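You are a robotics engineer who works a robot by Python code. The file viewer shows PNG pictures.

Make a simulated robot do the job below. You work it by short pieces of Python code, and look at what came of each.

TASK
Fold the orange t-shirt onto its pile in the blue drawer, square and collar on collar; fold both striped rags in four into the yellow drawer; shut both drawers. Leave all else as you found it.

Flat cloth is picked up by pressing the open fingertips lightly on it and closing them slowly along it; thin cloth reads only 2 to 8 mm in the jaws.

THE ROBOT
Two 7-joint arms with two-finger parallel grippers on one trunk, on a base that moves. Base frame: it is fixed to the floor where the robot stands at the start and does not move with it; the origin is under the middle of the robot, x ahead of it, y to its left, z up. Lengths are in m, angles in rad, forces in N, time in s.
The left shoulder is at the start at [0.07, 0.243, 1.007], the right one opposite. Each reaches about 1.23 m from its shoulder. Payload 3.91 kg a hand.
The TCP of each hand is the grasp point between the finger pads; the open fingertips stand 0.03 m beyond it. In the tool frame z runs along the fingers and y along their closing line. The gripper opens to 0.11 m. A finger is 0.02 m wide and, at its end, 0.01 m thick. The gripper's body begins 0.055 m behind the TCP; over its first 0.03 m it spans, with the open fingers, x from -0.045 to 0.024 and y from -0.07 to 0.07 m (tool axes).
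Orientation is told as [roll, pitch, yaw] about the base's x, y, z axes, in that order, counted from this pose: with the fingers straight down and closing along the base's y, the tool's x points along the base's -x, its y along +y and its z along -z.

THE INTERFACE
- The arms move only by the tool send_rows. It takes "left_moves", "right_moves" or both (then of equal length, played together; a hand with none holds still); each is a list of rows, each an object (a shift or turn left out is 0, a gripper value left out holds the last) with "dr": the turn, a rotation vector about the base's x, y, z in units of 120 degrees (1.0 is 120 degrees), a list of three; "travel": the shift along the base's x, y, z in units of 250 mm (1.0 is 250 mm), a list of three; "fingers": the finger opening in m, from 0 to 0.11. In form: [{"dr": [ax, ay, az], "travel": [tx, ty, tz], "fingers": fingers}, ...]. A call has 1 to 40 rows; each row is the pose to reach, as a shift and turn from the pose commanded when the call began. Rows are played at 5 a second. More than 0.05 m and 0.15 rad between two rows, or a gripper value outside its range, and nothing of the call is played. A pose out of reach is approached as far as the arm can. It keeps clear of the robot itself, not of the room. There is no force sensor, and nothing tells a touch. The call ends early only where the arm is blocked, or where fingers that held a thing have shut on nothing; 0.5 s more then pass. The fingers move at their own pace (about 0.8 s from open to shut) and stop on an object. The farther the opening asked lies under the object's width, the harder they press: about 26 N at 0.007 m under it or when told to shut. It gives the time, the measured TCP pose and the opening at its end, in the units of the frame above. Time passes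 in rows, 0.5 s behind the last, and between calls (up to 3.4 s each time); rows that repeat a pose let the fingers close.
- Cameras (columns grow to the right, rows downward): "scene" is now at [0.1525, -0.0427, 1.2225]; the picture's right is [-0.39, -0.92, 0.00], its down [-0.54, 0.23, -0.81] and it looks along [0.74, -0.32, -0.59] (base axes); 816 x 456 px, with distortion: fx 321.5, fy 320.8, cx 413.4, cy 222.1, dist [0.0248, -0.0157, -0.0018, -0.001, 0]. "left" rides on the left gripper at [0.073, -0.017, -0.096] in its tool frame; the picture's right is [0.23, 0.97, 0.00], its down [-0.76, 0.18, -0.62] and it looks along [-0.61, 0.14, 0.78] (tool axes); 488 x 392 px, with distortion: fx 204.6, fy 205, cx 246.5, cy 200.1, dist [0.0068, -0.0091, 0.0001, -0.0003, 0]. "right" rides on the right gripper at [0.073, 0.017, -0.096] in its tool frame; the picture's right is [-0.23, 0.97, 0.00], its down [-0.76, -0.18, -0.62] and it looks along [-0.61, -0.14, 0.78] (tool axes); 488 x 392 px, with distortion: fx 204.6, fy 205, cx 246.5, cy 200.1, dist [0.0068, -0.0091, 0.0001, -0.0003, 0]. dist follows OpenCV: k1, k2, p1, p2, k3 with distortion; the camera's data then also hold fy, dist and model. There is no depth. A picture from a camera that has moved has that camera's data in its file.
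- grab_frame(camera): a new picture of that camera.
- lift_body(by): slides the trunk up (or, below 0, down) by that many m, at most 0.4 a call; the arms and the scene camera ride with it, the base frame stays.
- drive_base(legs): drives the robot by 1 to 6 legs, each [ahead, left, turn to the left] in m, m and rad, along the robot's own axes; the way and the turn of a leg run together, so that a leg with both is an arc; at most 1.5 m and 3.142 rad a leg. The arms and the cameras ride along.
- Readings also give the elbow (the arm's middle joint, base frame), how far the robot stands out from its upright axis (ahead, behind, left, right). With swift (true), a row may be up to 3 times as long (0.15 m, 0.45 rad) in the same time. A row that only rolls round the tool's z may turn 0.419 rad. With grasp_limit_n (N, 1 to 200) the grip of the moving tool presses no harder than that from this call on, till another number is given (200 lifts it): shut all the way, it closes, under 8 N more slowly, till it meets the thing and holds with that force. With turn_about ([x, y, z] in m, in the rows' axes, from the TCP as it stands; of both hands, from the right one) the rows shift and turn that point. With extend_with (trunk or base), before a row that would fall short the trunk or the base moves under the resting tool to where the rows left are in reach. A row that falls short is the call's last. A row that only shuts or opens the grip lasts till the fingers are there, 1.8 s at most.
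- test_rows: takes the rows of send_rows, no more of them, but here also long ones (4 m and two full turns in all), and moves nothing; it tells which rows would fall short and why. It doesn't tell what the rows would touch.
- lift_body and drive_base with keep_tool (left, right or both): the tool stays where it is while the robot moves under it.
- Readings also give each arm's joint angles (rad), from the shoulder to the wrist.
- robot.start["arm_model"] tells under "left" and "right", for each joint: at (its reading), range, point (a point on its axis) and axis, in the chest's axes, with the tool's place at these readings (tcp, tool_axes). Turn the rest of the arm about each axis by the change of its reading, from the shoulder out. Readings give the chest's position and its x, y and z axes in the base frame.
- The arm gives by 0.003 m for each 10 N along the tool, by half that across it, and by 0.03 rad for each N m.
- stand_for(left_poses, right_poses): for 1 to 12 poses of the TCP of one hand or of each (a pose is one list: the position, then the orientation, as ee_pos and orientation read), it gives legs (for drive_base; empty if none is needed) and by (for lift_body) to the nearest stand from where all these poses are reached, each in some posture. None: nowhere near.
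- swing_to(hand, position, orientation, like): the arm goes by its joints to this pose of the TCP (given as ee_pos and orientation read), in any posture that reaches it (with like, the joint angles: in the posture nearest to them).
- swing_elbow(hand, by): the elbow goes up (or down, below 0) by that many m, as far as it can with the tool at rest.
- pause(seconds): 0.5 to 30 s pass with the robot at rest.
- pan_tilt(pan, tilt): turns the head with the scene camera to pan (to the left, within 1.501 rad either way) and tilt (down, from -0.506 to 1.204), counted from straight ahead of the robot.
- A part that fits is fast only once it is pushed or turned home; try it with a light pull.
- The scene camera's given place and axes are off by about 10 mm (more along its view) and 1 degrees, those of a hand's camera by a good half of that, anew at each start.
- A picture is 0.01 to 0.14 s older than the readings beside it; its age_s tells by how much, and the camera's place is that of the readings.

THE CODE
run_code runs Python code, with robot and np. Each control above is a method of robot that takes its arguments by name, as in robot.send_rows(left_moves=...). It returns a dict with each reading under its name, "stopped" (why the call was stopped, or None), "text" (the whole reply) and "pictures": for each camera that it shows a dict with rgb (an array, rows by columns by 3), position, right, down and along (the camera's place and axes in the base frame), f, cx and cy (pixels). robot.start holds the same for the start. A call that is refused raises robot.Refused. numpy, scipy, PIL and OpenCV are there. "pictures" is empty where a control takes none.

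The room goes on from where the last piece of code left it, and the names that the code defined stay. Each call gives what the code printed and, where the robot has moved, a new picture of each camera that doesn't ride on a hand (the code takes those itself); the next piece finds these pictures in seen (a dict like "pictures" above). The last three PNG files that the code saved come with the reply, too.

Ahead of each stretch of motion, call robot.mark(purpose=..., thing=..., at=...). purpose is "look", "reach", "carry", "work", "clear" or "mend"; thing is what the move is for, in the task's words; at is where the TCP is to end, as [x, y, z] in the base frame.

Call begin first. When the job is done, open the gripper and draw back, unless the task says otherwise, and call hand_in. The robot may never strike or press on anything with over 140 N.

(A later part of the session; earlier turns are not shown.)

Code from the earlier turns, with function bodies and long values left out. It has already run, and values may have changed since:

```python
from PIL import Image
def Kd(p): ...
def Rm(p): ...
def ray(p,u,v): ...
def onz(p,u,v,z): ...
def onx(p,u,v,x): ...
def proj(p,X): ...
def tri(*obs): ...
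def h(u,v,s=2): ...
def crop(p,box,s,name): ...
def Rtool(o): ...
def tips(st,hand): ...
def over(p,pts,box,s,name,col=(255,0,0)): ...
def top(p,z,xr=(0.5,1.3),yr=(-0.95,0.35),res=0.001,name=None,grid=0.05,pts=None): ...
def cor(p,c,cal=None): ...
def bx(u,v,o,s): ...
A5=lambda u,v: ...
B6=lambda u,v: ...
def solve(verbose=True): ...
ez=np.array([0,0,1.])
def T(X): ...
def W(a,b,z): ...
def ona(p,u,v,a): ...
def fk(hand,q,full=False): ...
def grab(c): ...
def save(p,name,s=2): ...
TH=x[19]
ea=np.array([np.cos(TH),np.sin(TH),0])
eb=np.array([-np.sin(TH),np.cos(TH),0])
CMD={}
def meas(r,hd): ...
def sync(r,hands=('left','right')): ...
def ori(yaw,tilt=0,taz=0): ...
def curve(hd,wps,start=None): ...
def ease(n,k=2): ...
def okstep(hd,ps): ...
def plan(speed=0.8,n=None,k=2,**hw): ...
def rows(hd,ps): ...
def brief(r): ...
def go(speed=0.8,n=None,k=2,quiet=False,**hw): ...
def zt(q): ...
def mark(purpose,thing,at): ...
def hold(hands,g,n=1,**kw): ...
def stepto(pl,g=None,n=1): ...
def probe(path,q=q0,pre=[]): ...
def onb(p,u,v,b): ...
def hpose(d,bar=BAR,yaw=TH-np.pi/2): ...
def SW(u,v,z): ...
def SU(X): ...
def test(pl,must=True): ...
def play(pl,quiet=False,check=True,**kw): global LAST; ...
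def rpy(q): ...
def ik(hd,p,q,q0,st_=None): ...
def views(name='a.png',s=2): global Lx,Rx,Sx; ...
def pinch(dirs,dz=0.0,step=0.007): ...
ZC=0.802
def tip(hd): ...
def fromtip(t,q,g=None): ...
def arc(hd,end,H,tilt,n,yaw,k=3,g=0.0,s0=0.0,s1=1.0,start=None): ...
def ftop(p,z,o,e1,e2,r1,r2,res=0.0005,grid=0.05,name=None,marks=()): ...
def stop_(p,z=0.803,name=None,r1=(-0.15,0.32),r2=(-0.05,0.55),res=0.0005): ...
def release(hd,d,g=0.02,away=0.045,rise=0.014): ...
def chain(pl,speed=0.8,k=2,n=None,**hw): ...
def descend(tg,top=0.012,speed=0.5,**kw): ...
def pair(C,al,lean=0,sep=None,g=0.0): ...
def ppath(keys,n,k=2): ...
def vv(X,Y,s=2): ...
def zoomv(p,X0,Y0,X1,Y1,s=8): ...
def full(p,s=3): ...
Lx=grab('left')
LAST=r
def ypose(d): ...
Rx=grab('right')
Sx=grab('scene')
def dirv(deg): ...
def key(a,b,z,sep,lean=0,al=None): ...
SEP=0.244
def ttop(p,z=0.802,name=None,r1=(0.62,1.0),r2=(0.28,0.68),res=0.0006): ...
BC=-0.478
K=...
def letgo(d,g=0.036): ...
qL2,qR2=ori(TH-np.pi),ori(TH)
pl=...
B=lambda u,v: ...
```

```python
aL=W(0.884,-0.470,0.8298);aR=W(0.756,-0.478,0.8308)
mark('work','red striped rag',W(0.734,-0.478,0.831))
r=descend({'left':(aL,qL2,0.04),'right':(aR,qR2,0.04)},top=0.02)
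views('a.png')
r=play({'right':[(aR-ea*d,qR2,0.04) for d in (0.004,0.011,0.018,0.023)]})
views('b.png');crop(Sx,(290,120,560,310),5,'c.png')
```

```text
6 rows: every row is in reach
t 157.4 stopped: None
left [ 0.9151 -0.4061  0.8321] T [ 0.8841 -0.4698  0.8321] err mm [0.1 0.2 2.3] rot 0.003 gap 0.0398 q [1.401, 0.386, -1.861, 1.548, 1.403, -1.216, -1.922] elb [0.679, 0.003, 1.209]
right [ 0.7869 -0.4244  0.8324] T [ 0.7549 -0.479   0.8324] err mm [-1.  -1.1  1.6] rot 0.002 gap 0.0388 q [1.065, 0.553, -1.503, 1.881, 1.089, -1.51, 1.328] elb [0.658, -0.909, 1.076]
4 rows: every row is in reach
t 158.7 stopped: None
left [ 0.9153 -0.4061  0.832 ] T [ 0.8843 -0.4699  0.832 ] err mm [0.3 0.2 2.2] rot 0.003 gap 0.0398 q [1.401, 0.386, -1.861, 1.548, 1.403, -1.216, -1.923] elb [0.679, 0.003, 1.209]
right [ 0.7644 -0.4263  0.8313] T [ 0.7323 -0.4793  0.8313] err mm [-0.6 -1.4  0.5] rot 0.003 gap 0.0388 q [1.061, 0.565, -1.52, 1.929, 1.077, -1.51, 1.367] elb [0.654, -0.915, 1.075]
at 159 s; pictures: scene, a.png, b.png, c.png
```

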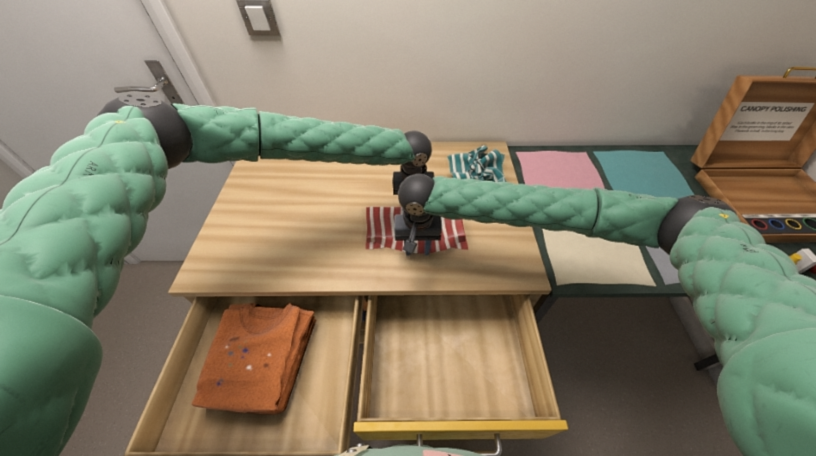

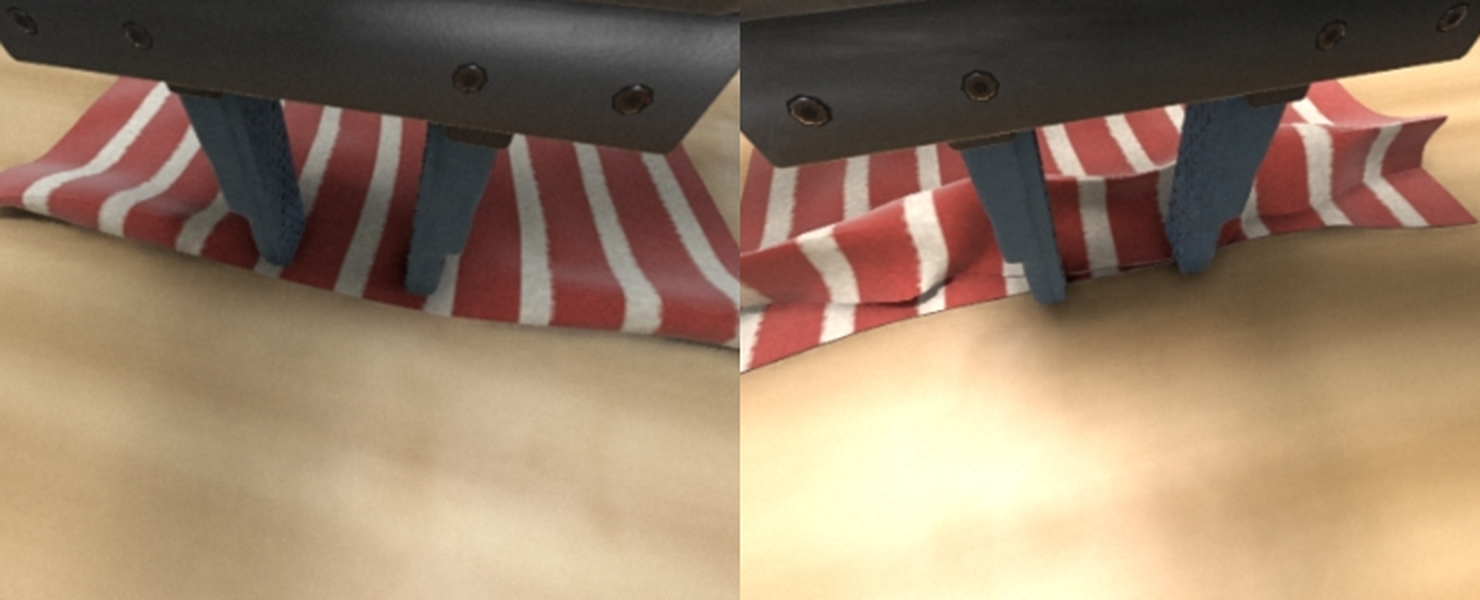

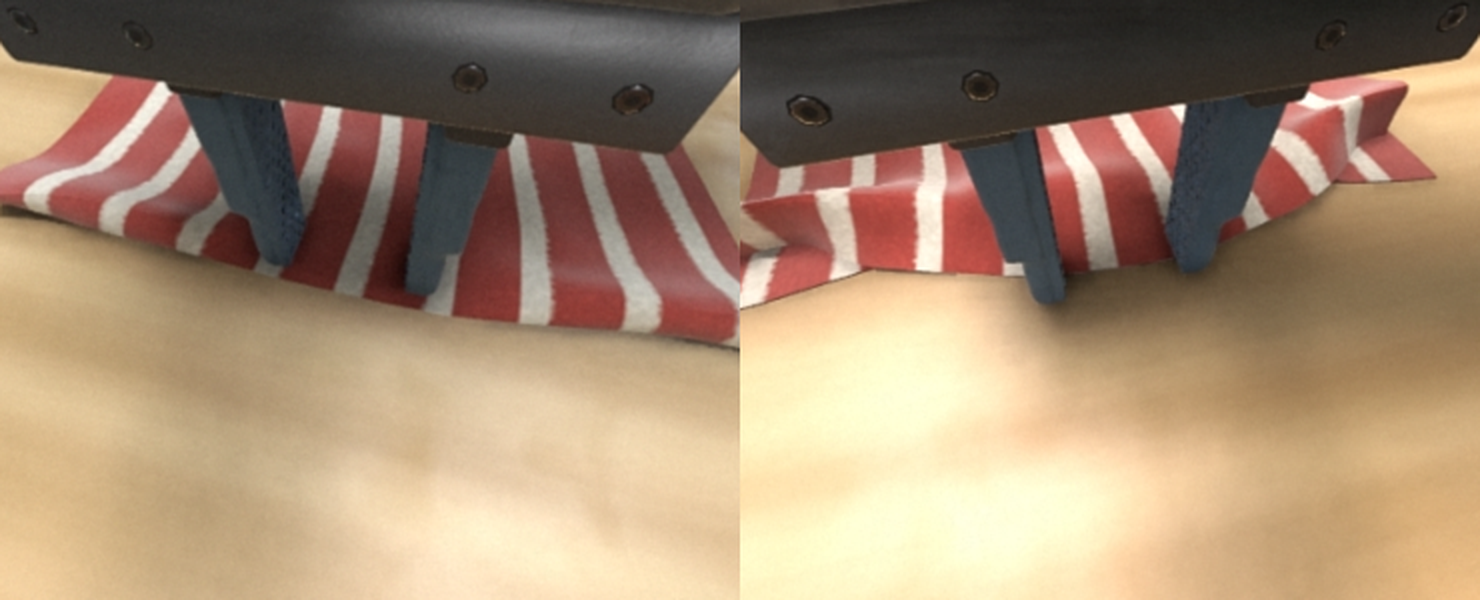

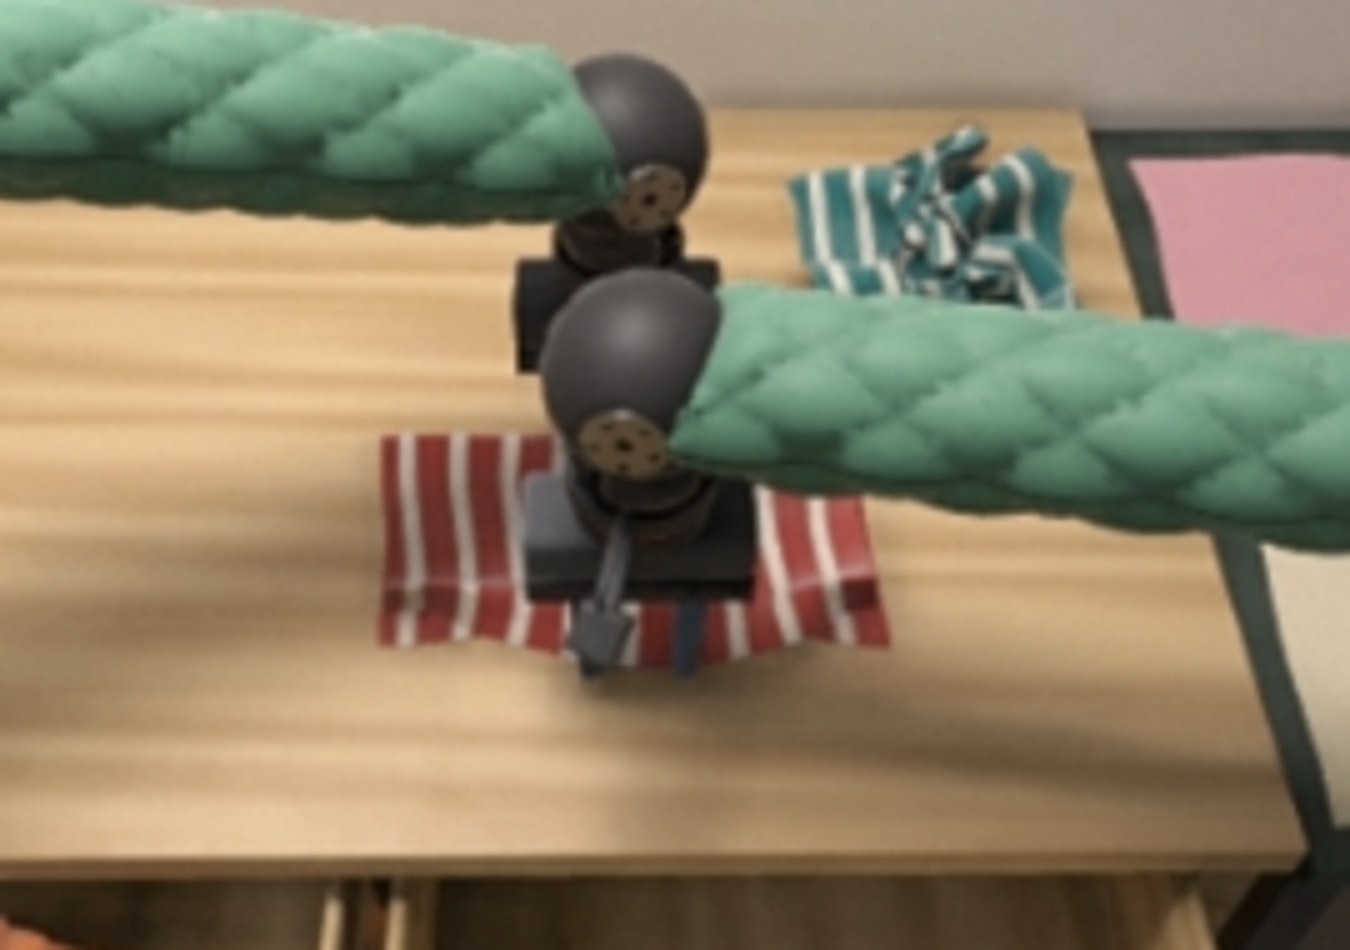

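```python
p=CMD['right'][0];aR=W(0.765,-0.478,0.8296)
mark('work','red striped rag',aR)
play({'right':[(p+ez*.008,qR2,.04),(p+ez*.016+ea*.01,qR2,.04),(aR+ez*.016-ea*.004,qR2,.04),(aR+ez*.007,qR2,.04),(aR,qR2,.04)]},quiet=True)
r=pinch({'left':np.zeros(3),'right':np.zeros(3)},step=0.006)
views('a.png')
```

```text
5 rows: every row is in reach
7 rows: every row is in reach
t 162.8 stopped: None
left [ 0.9148 -0.4057  0.8321] T [ 0.8838 -0.4694  0.8321] err mm [-0.2  0.6  2.3] rot 0.005 gap 0.0051 q [1.4, 0.391, -1.859, 1.553, 1.398, -1.21, -1.92] elb [0.678, 0.005, 1.208]
right [ 0.7967 -0.4239  0.832 ] T [ 0.7647 -0.4792  0.832 ] err mm [-0.2 -1.2  2.4] rot 0.003 gap 0.002 q [1.07, 0.548, -1.499, 1.861, 1.098, -1.503, 1.307] elb [0.66, -0.906, 1.077]
at 163 s; pictures: scene, a.png
```

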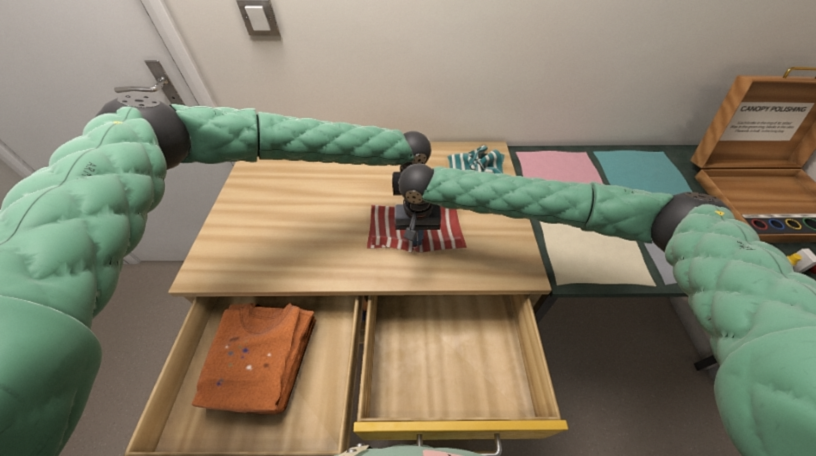

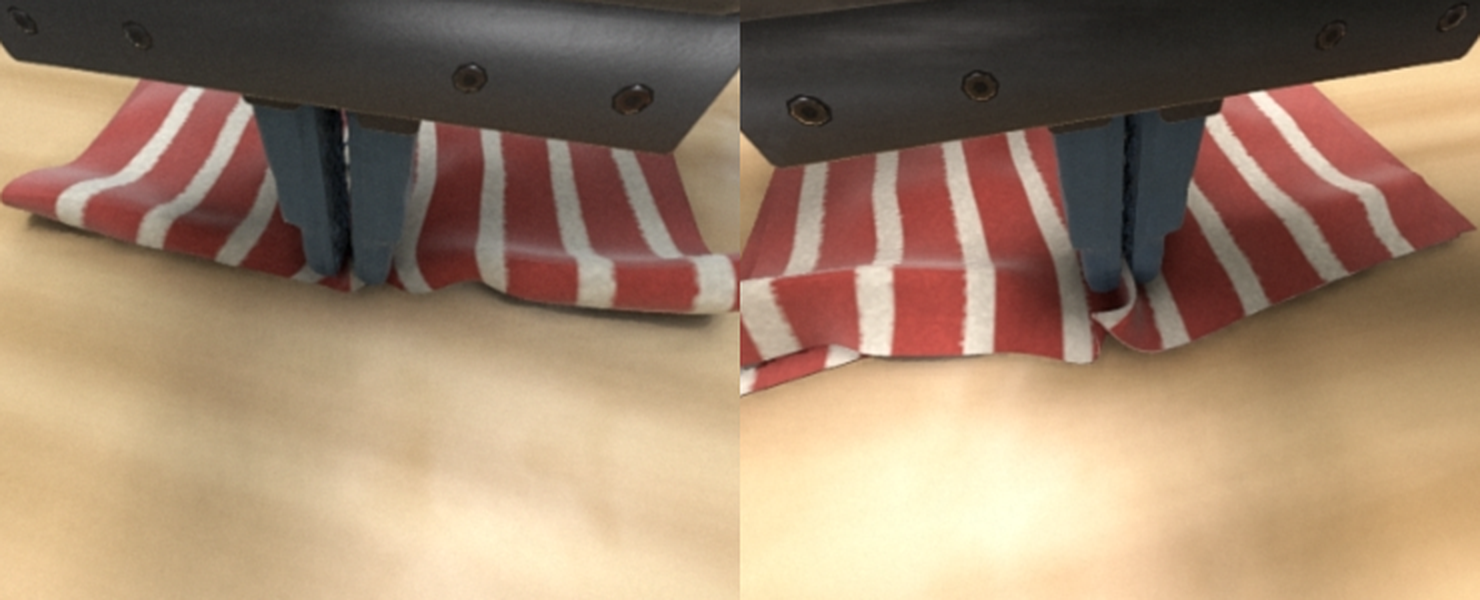

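```python
pl={hd:[(CMD[hd][0]+ez*0.0008,CMD[hd][1],g) for g in (0.012,0.02,0.028,0.035,0.04,0.04)]+[(CMD[hd][0]+ez*0.012,CMD[hd][1],0.04)] for hd in('left','right')}
pl=chain(pl,left=[(W(0.886,-0.485,0.885),qL2,0.04),(W(0.886,-0.595,0.90),qL2,0.04)],right=[(W(0.762,-0.49,0.885),qR2,0.04),(W(0.758,-0.595,0.90),qR2,0.04)])
mark('mend','red striped rag',W(0.886,-0.595,0.90))
play(pl)
views('a.png');crop(Sx,(290,120,560,310),5,'b.png')
Image.fromarray(np.hstack([ttop(c,0.803,r1=(0.69,0.96),r2=(0.30,0.66),res=0.0007) for c in(Sx,Lx,Rx)])).save('c.png')
```

```text
13 rows: every row is in reach
t 166.6 stopped: None
left [ 0.9253 -0.5297  0.9003] T [ 0.8855 -0.5939  0.9003] err mm [-0.6  1.1  0.3] rot 0.004 gap 0.0394 q [1.454, 0.206, -1.805, 1.466, 1.473, -1.297, -1.852] elb [0.712, -0.089, 1.235]
right [ 0.7979 -0.5408  0.9001] T [ 0.7576 -0.5959  0.9001] err mm [-0.3 -0.9  0.1] rot 0.005 gap 0.0398 q [1.124, 0.771, -1.452, 2.012, 1.19, -1.529, 1.223] elb [0.619, -1.009, 1.132]
at 167 s; pictures: scene, a.png, b.png, c.png
```

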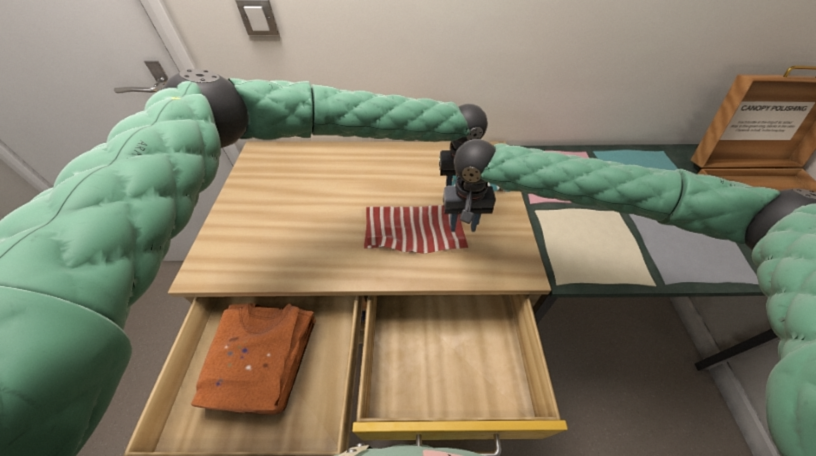

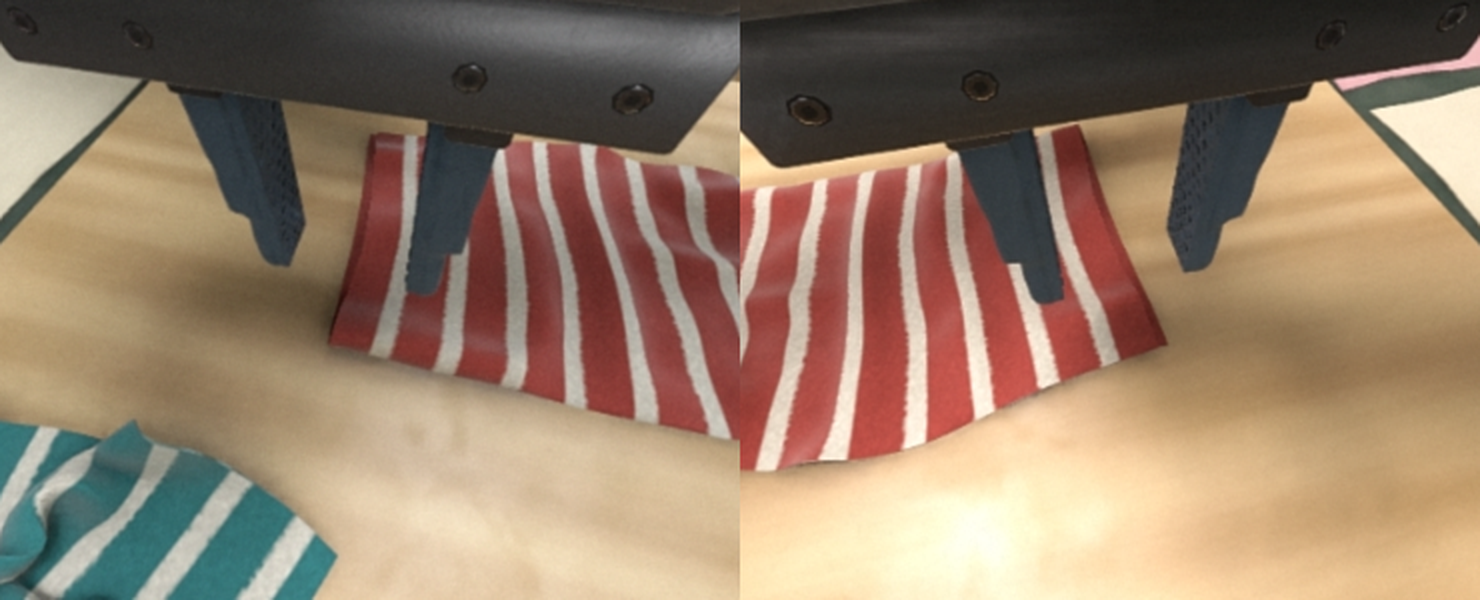

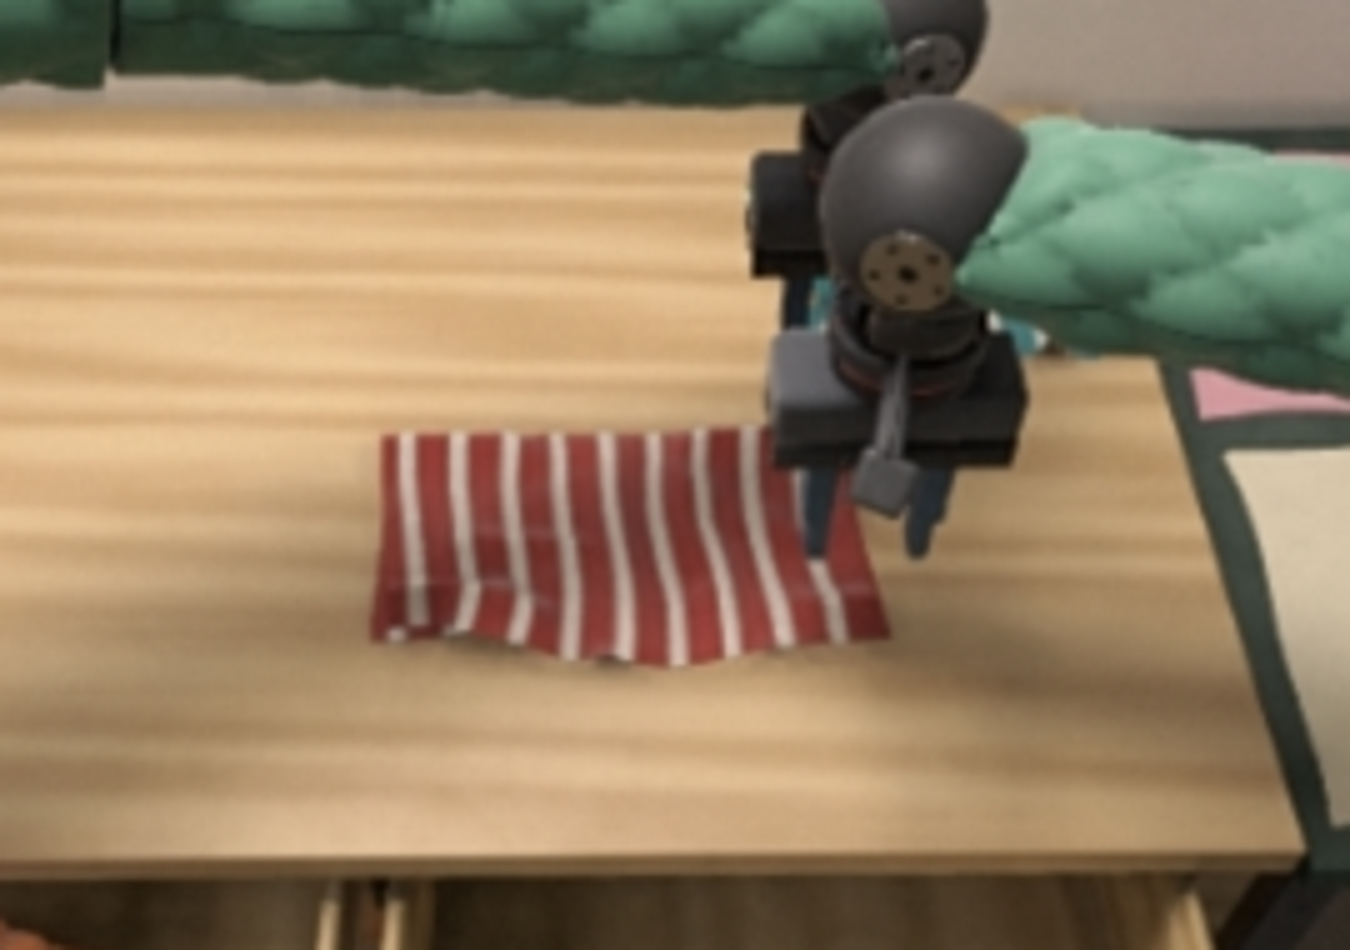

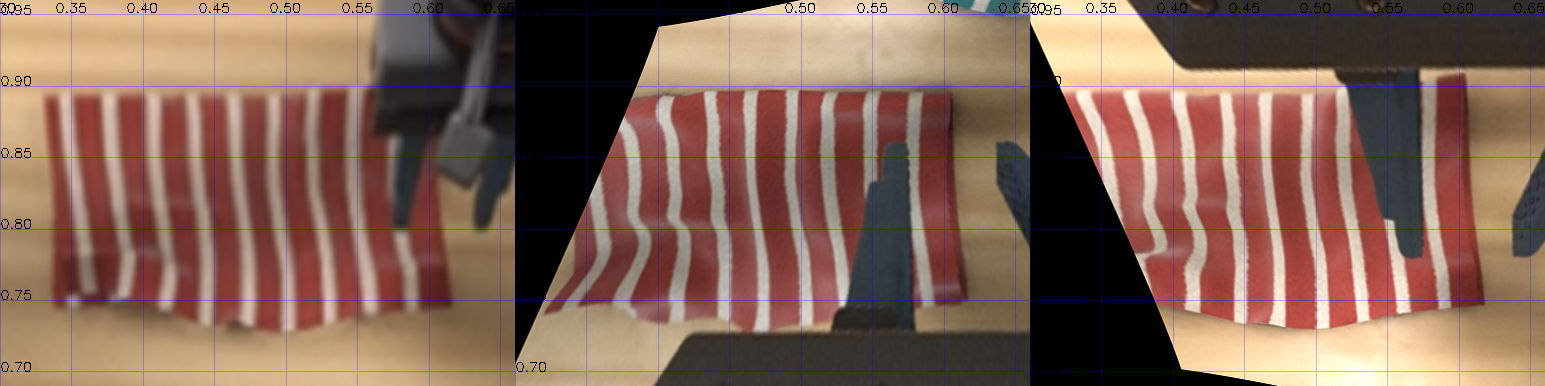

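```python
a=ttop(Rx,0.8015,r1=(0.73,0.80),r2=(0.56,0.64),res=0.0001);b=ttop(Lx,0.8015,r1=(0.84,0.91),r2=(0.56,0.64),res=0.0001)
Image.fromarray(np.hstack([a,b])).save('c.png')
g=0.036;tl_=np.radians(1.8)
qL3=ori(TH-np.pi,tl_,TH+np.pi/2);qR3=ori(TH,tl_,TH+np.pi/2)
aL=fromtip(W(0.883,-0.587,0.7995),qL3)[0];aR=fromtip(W(0.763,-0.5955,0.7992),qR3)[0]
mark('reach','red striped rag',aL)
r=descend({'left':(aL,qL3,g),'right':(aR,qR3,g)})
views('a.png');Image.fromarray(np.hstack([zoomv(Lx,220,180,480,360,5),zoomv(Rx,990,180,1250,360,5)])).save('b.png')
```

```text
7 rows: every row is in reach
t 168.7 stopped: None
left [ 0.9223 -0.5242  0.832 ] T [ 0.8829 -0.5882  0.832 ] err mm [-0.1 -0.2  2.5] rot 0.002 gap 0.0364 q [1.391, 0.182, -1.854, 1.405, 1.424, -1.258, -1.861] elb [0.709, -0.103, 1.199]
right [ 0.803  -0.542   0.8317] T [ 0.7626 -0.5975  0.8317] err mm [-0.3 -1.   2.5] rot 0.002 gap 0.0357 q [1.056, 0.759, -1.482, 1.936, 1.131, -1.426, 1.185] elb [0.608, -1.005, 1.103]
at 169 s; pictures: scene, c.png, a.png, b.png
```

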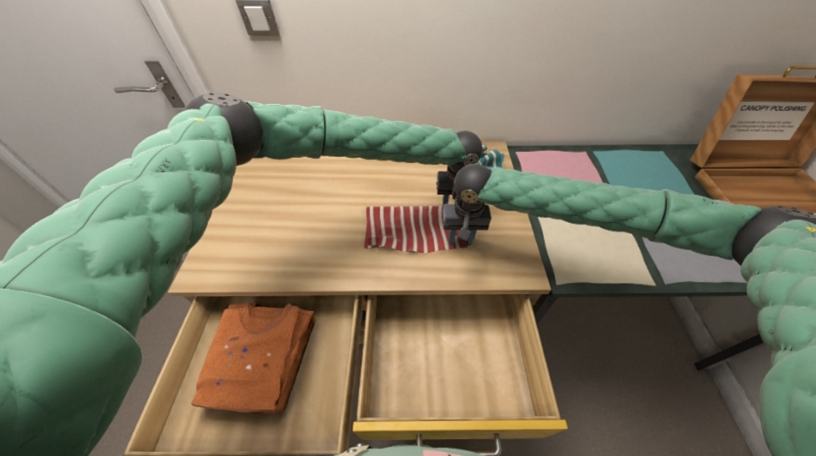

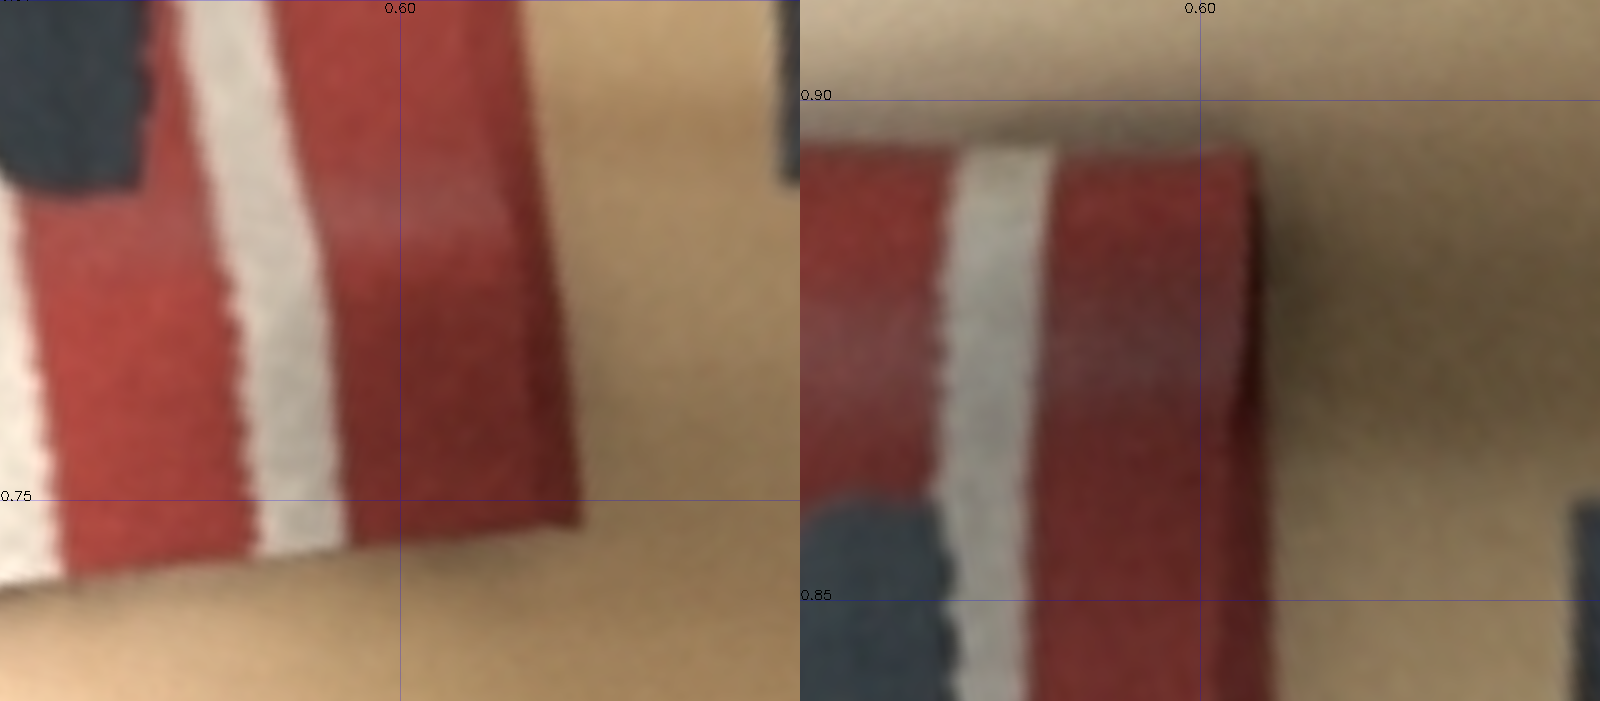

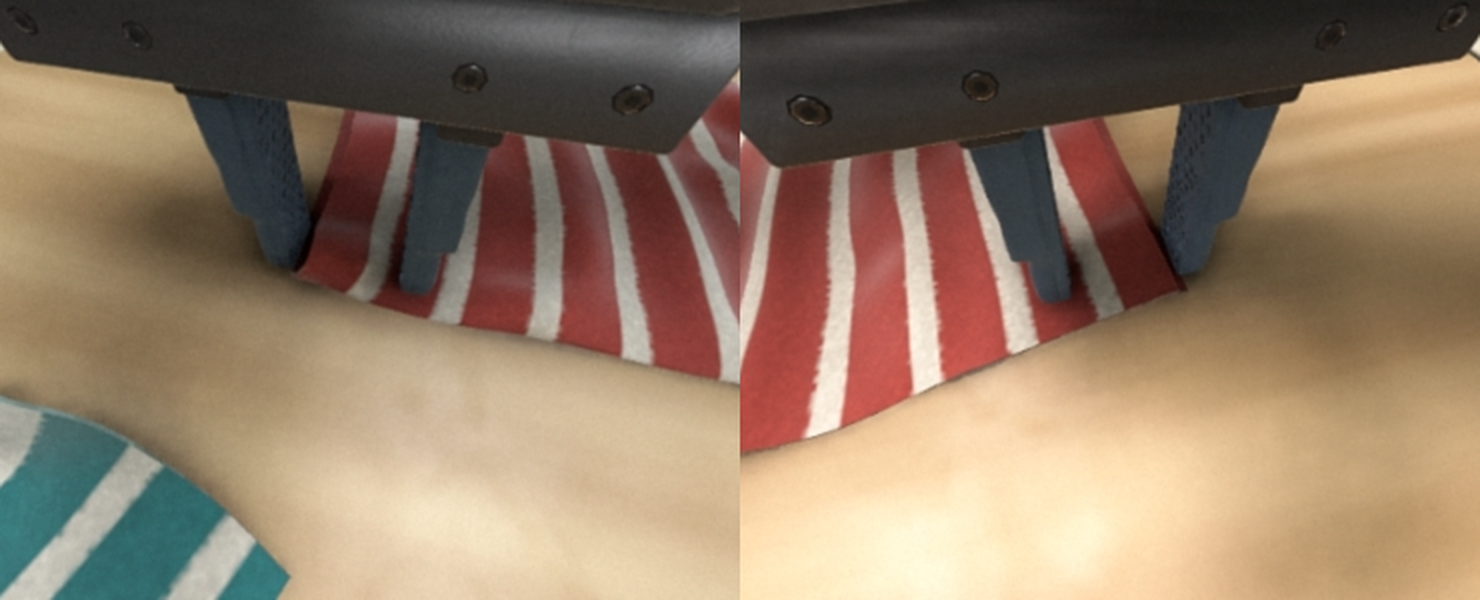

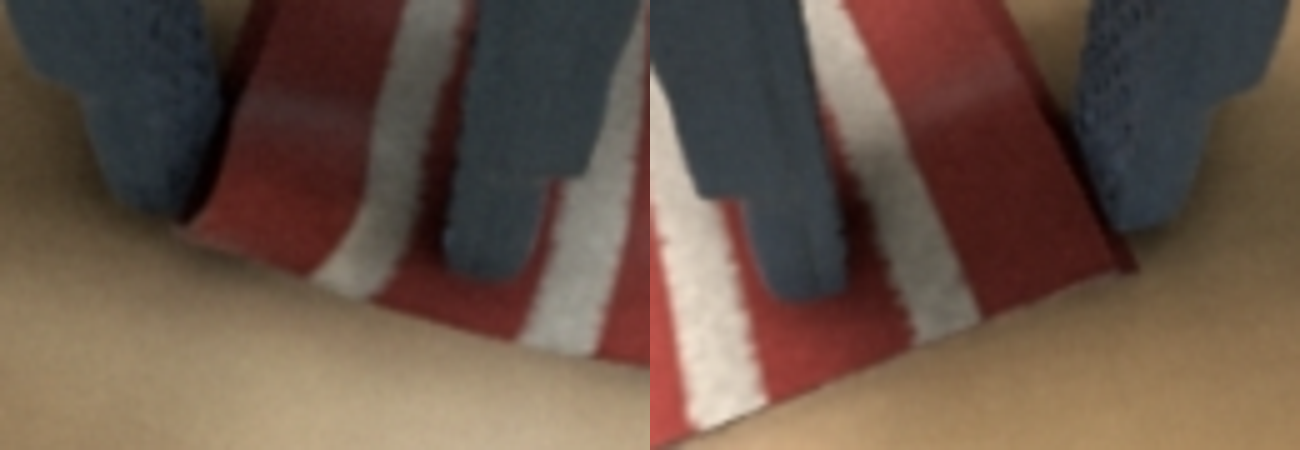

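```python
mark('work','red striped rag',W(0.883,-0.36,0.84))
r=pinch({'left':eb,'right':eb},step=0.006)
views('a.png');Image.fromarray(np.hstack([zoomv(Lx,220,180,480,360,5),zoomv(Rx,990,180,1250,360,5)])).save('b.png')
```

```text
6 rows: every row is in reach
t 170.5 stopped: None
left [ 0.9211 -0.5095  0.8319] T [ 0.8827 -0.5734  0.8319] err mm [-0.2 -1.   2.4] rot 0.007 gap 0.0031 q [1.391, 0.208, -1.85, 1.424, 1.424, -1.26, -1.871] elb [0.707, -0.09, 1.199]
right [ 0.8021 -0.5266  0.8321] T [ 0.7628 -0.582   0.8321] err mm [-0.1 -1.1  2.9] rot 0.006 gap 0.0034 q [1.056, 0.735, -1.482, 1.932, 1.119, -1.433, 1.206] elb [0.615, -0.994, 1.098]
at 171 s; pictures: scene, a.png, b.png
```

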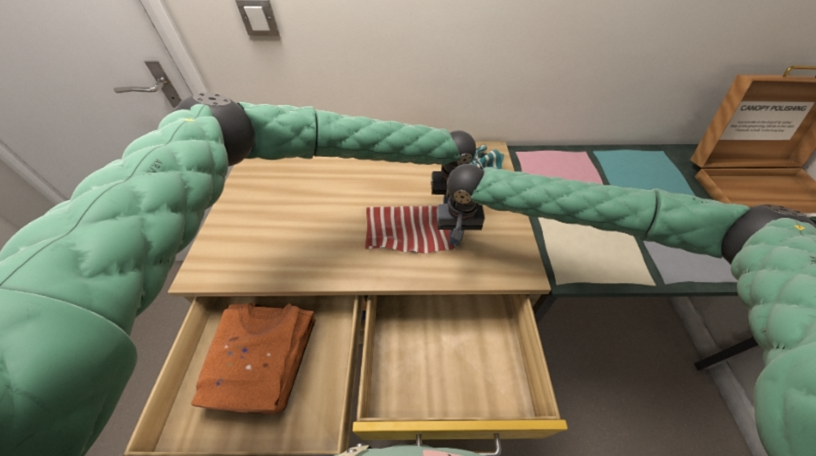

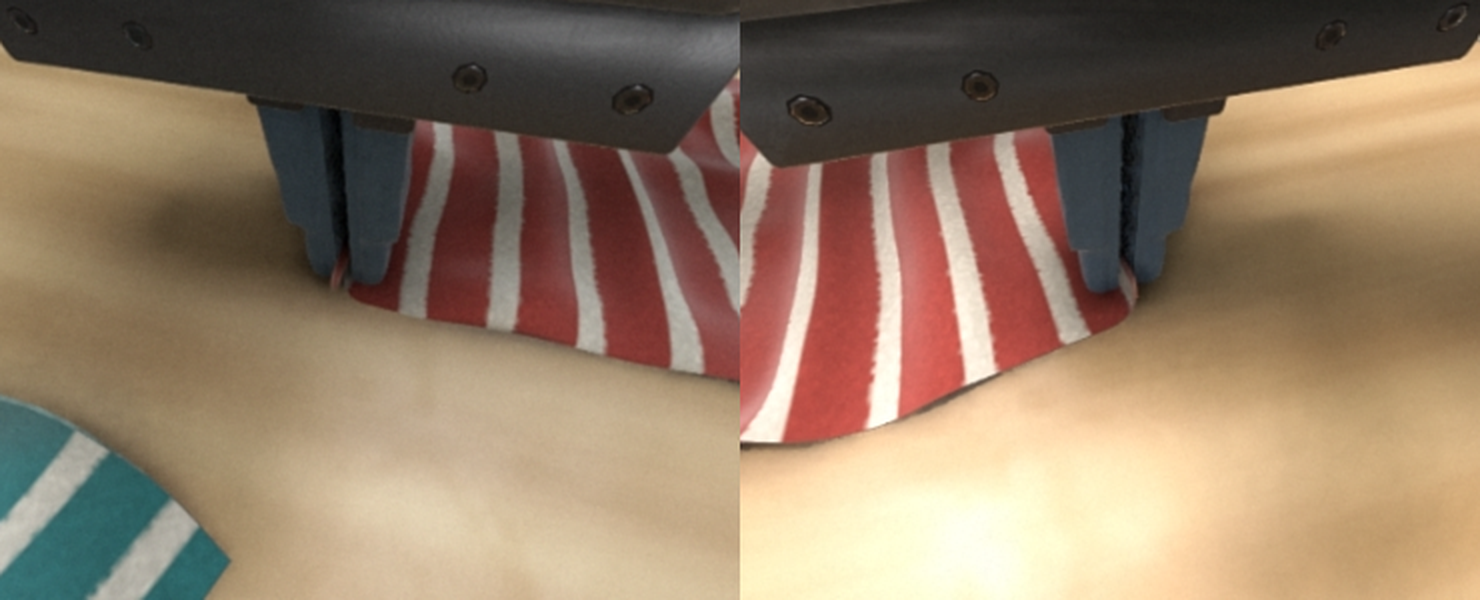

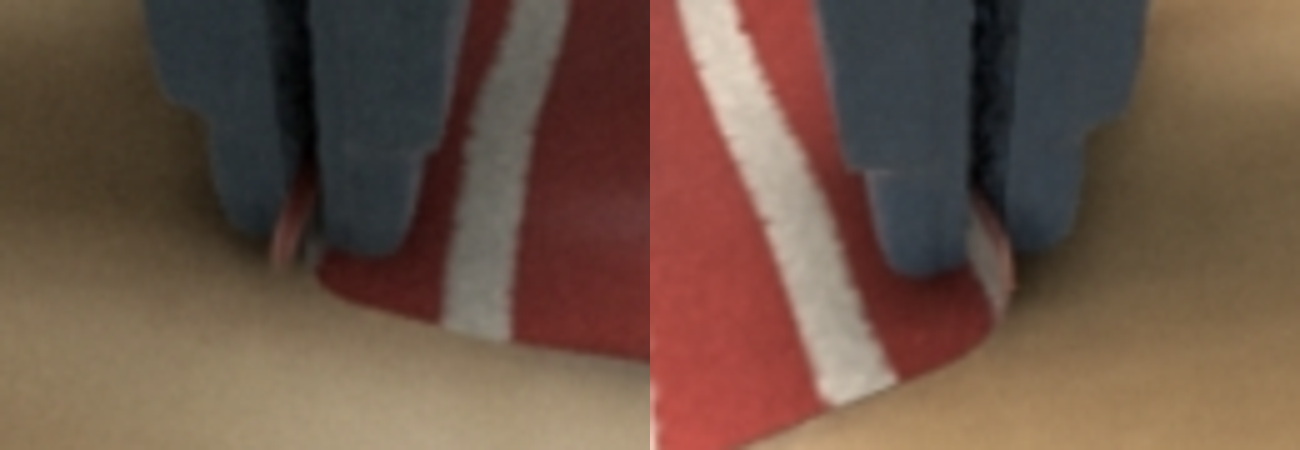

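```python
eL=W(0.880,-0.366,ZC+0.013);eR=W(0.761,-0.374,ZC+0.016)
tL0,tR0=tip('left'),tip('right')
pl={'left':arc('left',eL,0.082,np.radians(42),13,TH-np.pi,s1=0.85),'right':arc('right',eR,0.082,np.radians(42),13,TH,s1=0.85)}
play(pl)
views('a.png');crop(Sx,(290,120,560,310),5,'b.png')
```

```text
13 rows: every row is in reach
t 173.6 stopped: None
left [ 0.9023 -0.2937  0.8756] T [ 0.8793 -0.3568  0.8756] err mm [-0.8  2.4  0.2] rot 0.004 gap 0.0031 q [1.218, 0.763, -1.592, 1.691, 1.733, -0.841, -2.396] elb [0.553, 0.171, 1.161]
right [ 0.785  -0.3119  0.8783] T [ 0.761  -0.3667  0.8783] err mm [-0.   0.6  0.1] rot 0.004 gap 0.0031 q [1.496, 0.079, -1.998, 1.611, 1.45, -1.778, 1.573] elb [0.759, -0.657, 1.25]
at 174 s; pictures: scene, a.png, b.png
```

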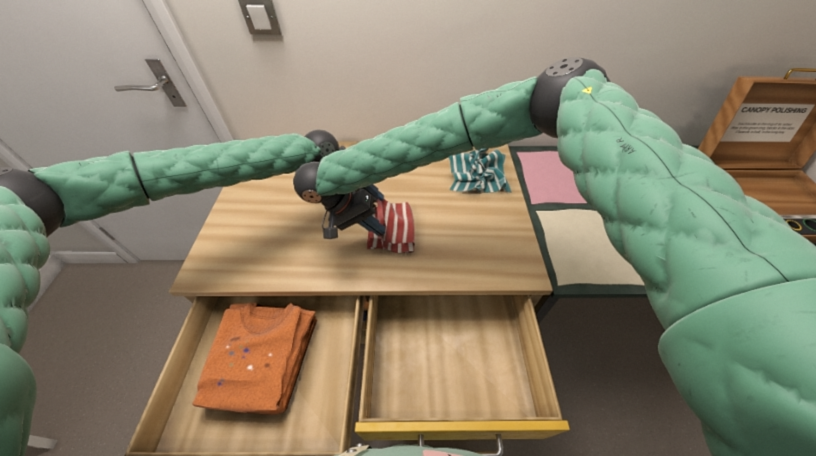

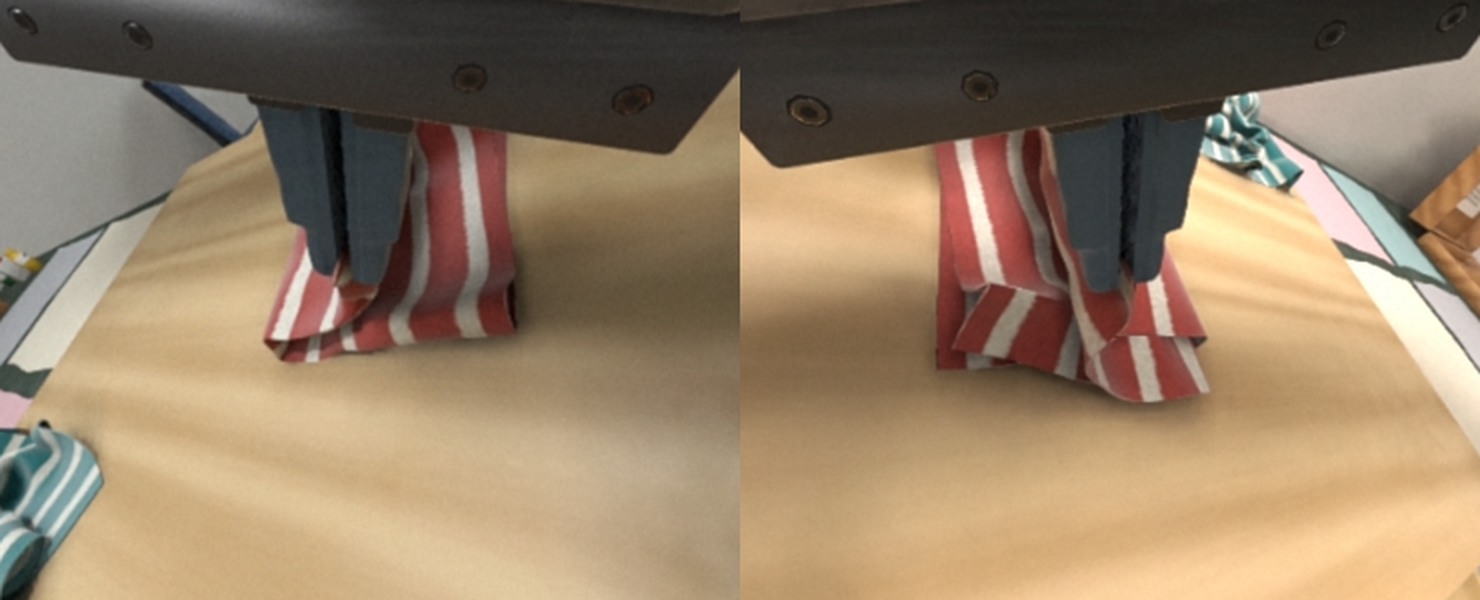

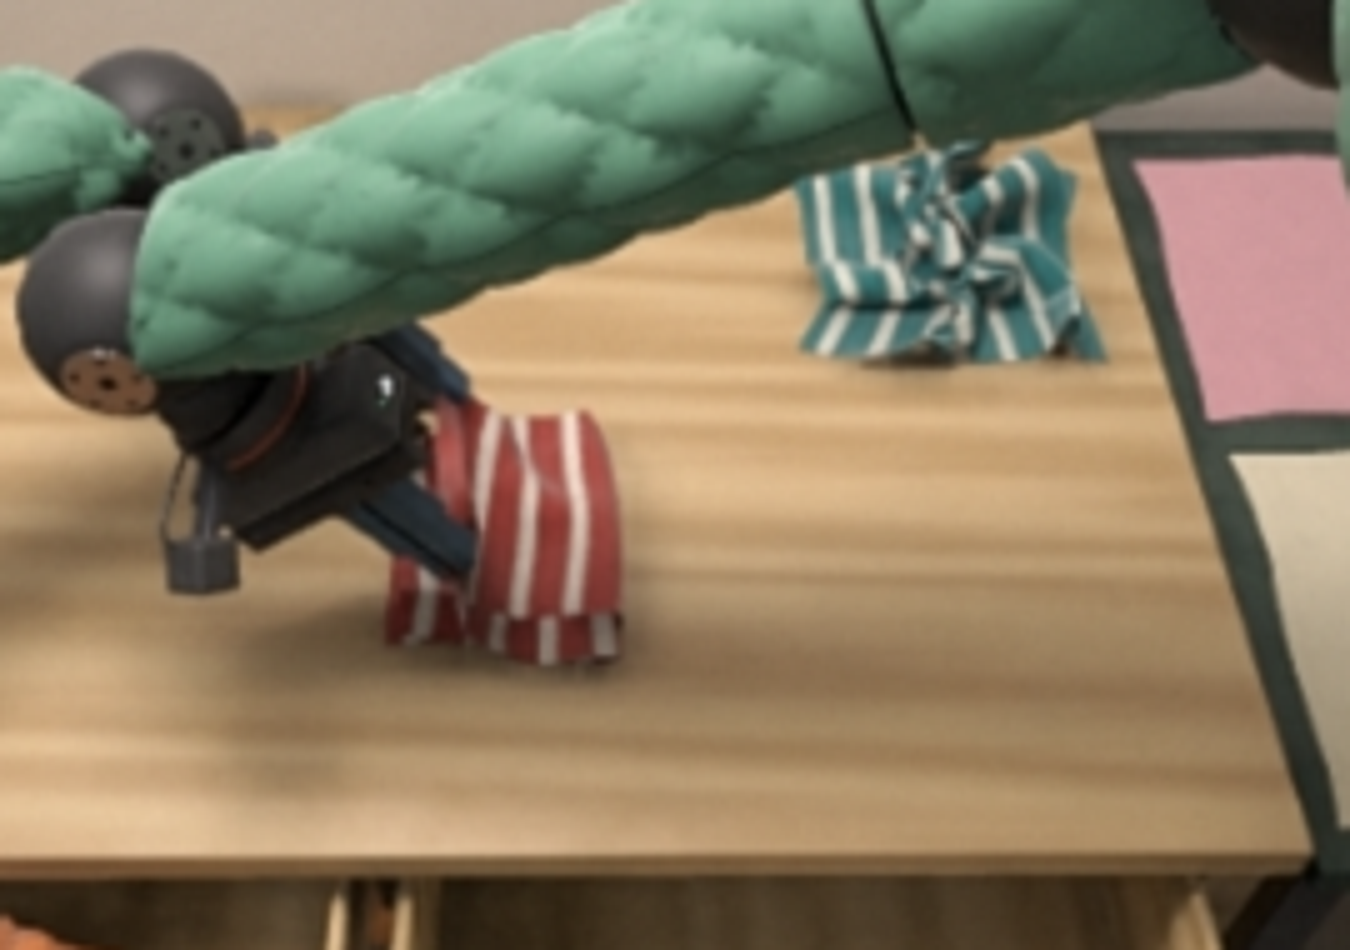

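```python
pl={'left':arc('left',eL,0.082,np.radians(42),4,TH-np.pi,s0=0.85,start=tL0,k=1),'right':arc('right',eR,0.082,np.radians(42),4,TH,s0=0.85,start=tR0,k=1)}
play(pl,quiet=True);views('a.png')
pl={hd:release(hd,eb,g=0.018,away=0.045,rise=0.010) for hd in('left','right')}
azb=TH-np.pi/2
pl=chain(pl,k=2,left=[(W(0.882,-0.30,0.895),ori(TH-np.pi,0.5,azb),0.04),(W(0.882,-0.38,0.915),ori(TH-np.pi,0.2,azb),0.04),(W(0.882,-0.45,0.895),qL2,0.04)],
 right=[(W(0.760,-0.31,0.895),ori(TH,0.5,azb),0.04),(W(0.760,-0.385,0.915),ori(TH,0.2,azb),0.04),(W(0.760,-0.455,0.895),qR2,0.04)])
mark('reach','red striped rag',W(0.88,-0.455,0.835))
play(pl)
views('b.png')
Image.fromarray(np.hstack([ttop(c,0.808,r1=(0.69,0.94),r2=(0.29,0.53),res=0.0005) for c in(Sx,Lx,Rx)])).save('c.png')
```

```text
4 rows: every row is in reach
14 rows: every row is in reach
t 179.4 stopped: None
left [ 0.9118 -0.3864  0.8954] T [ 0.8822 -0.45    0.8954] err mm [0.2 0.1 0.4] rot 0.003 gap 0.0411 q [1.438, 0.452, -1.791, 1.635, 1.419, -1.299, -1.923] elb [0.669, 0.035, 1.232]
right [ 0.7902 -0.4011  0.8952] T [ 0.7598 -0.456   0.8952] err mm [-0.1 -1.   0.2] rot 0.004 gap 0.0408 q [1.484, 0.487, -1.888, 1.911, 1.363, -1.262, 1.466] elb [0.726, -0.874, 1.252]
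at 179 s; pictures: scene, a.png, b.png, c.png
```

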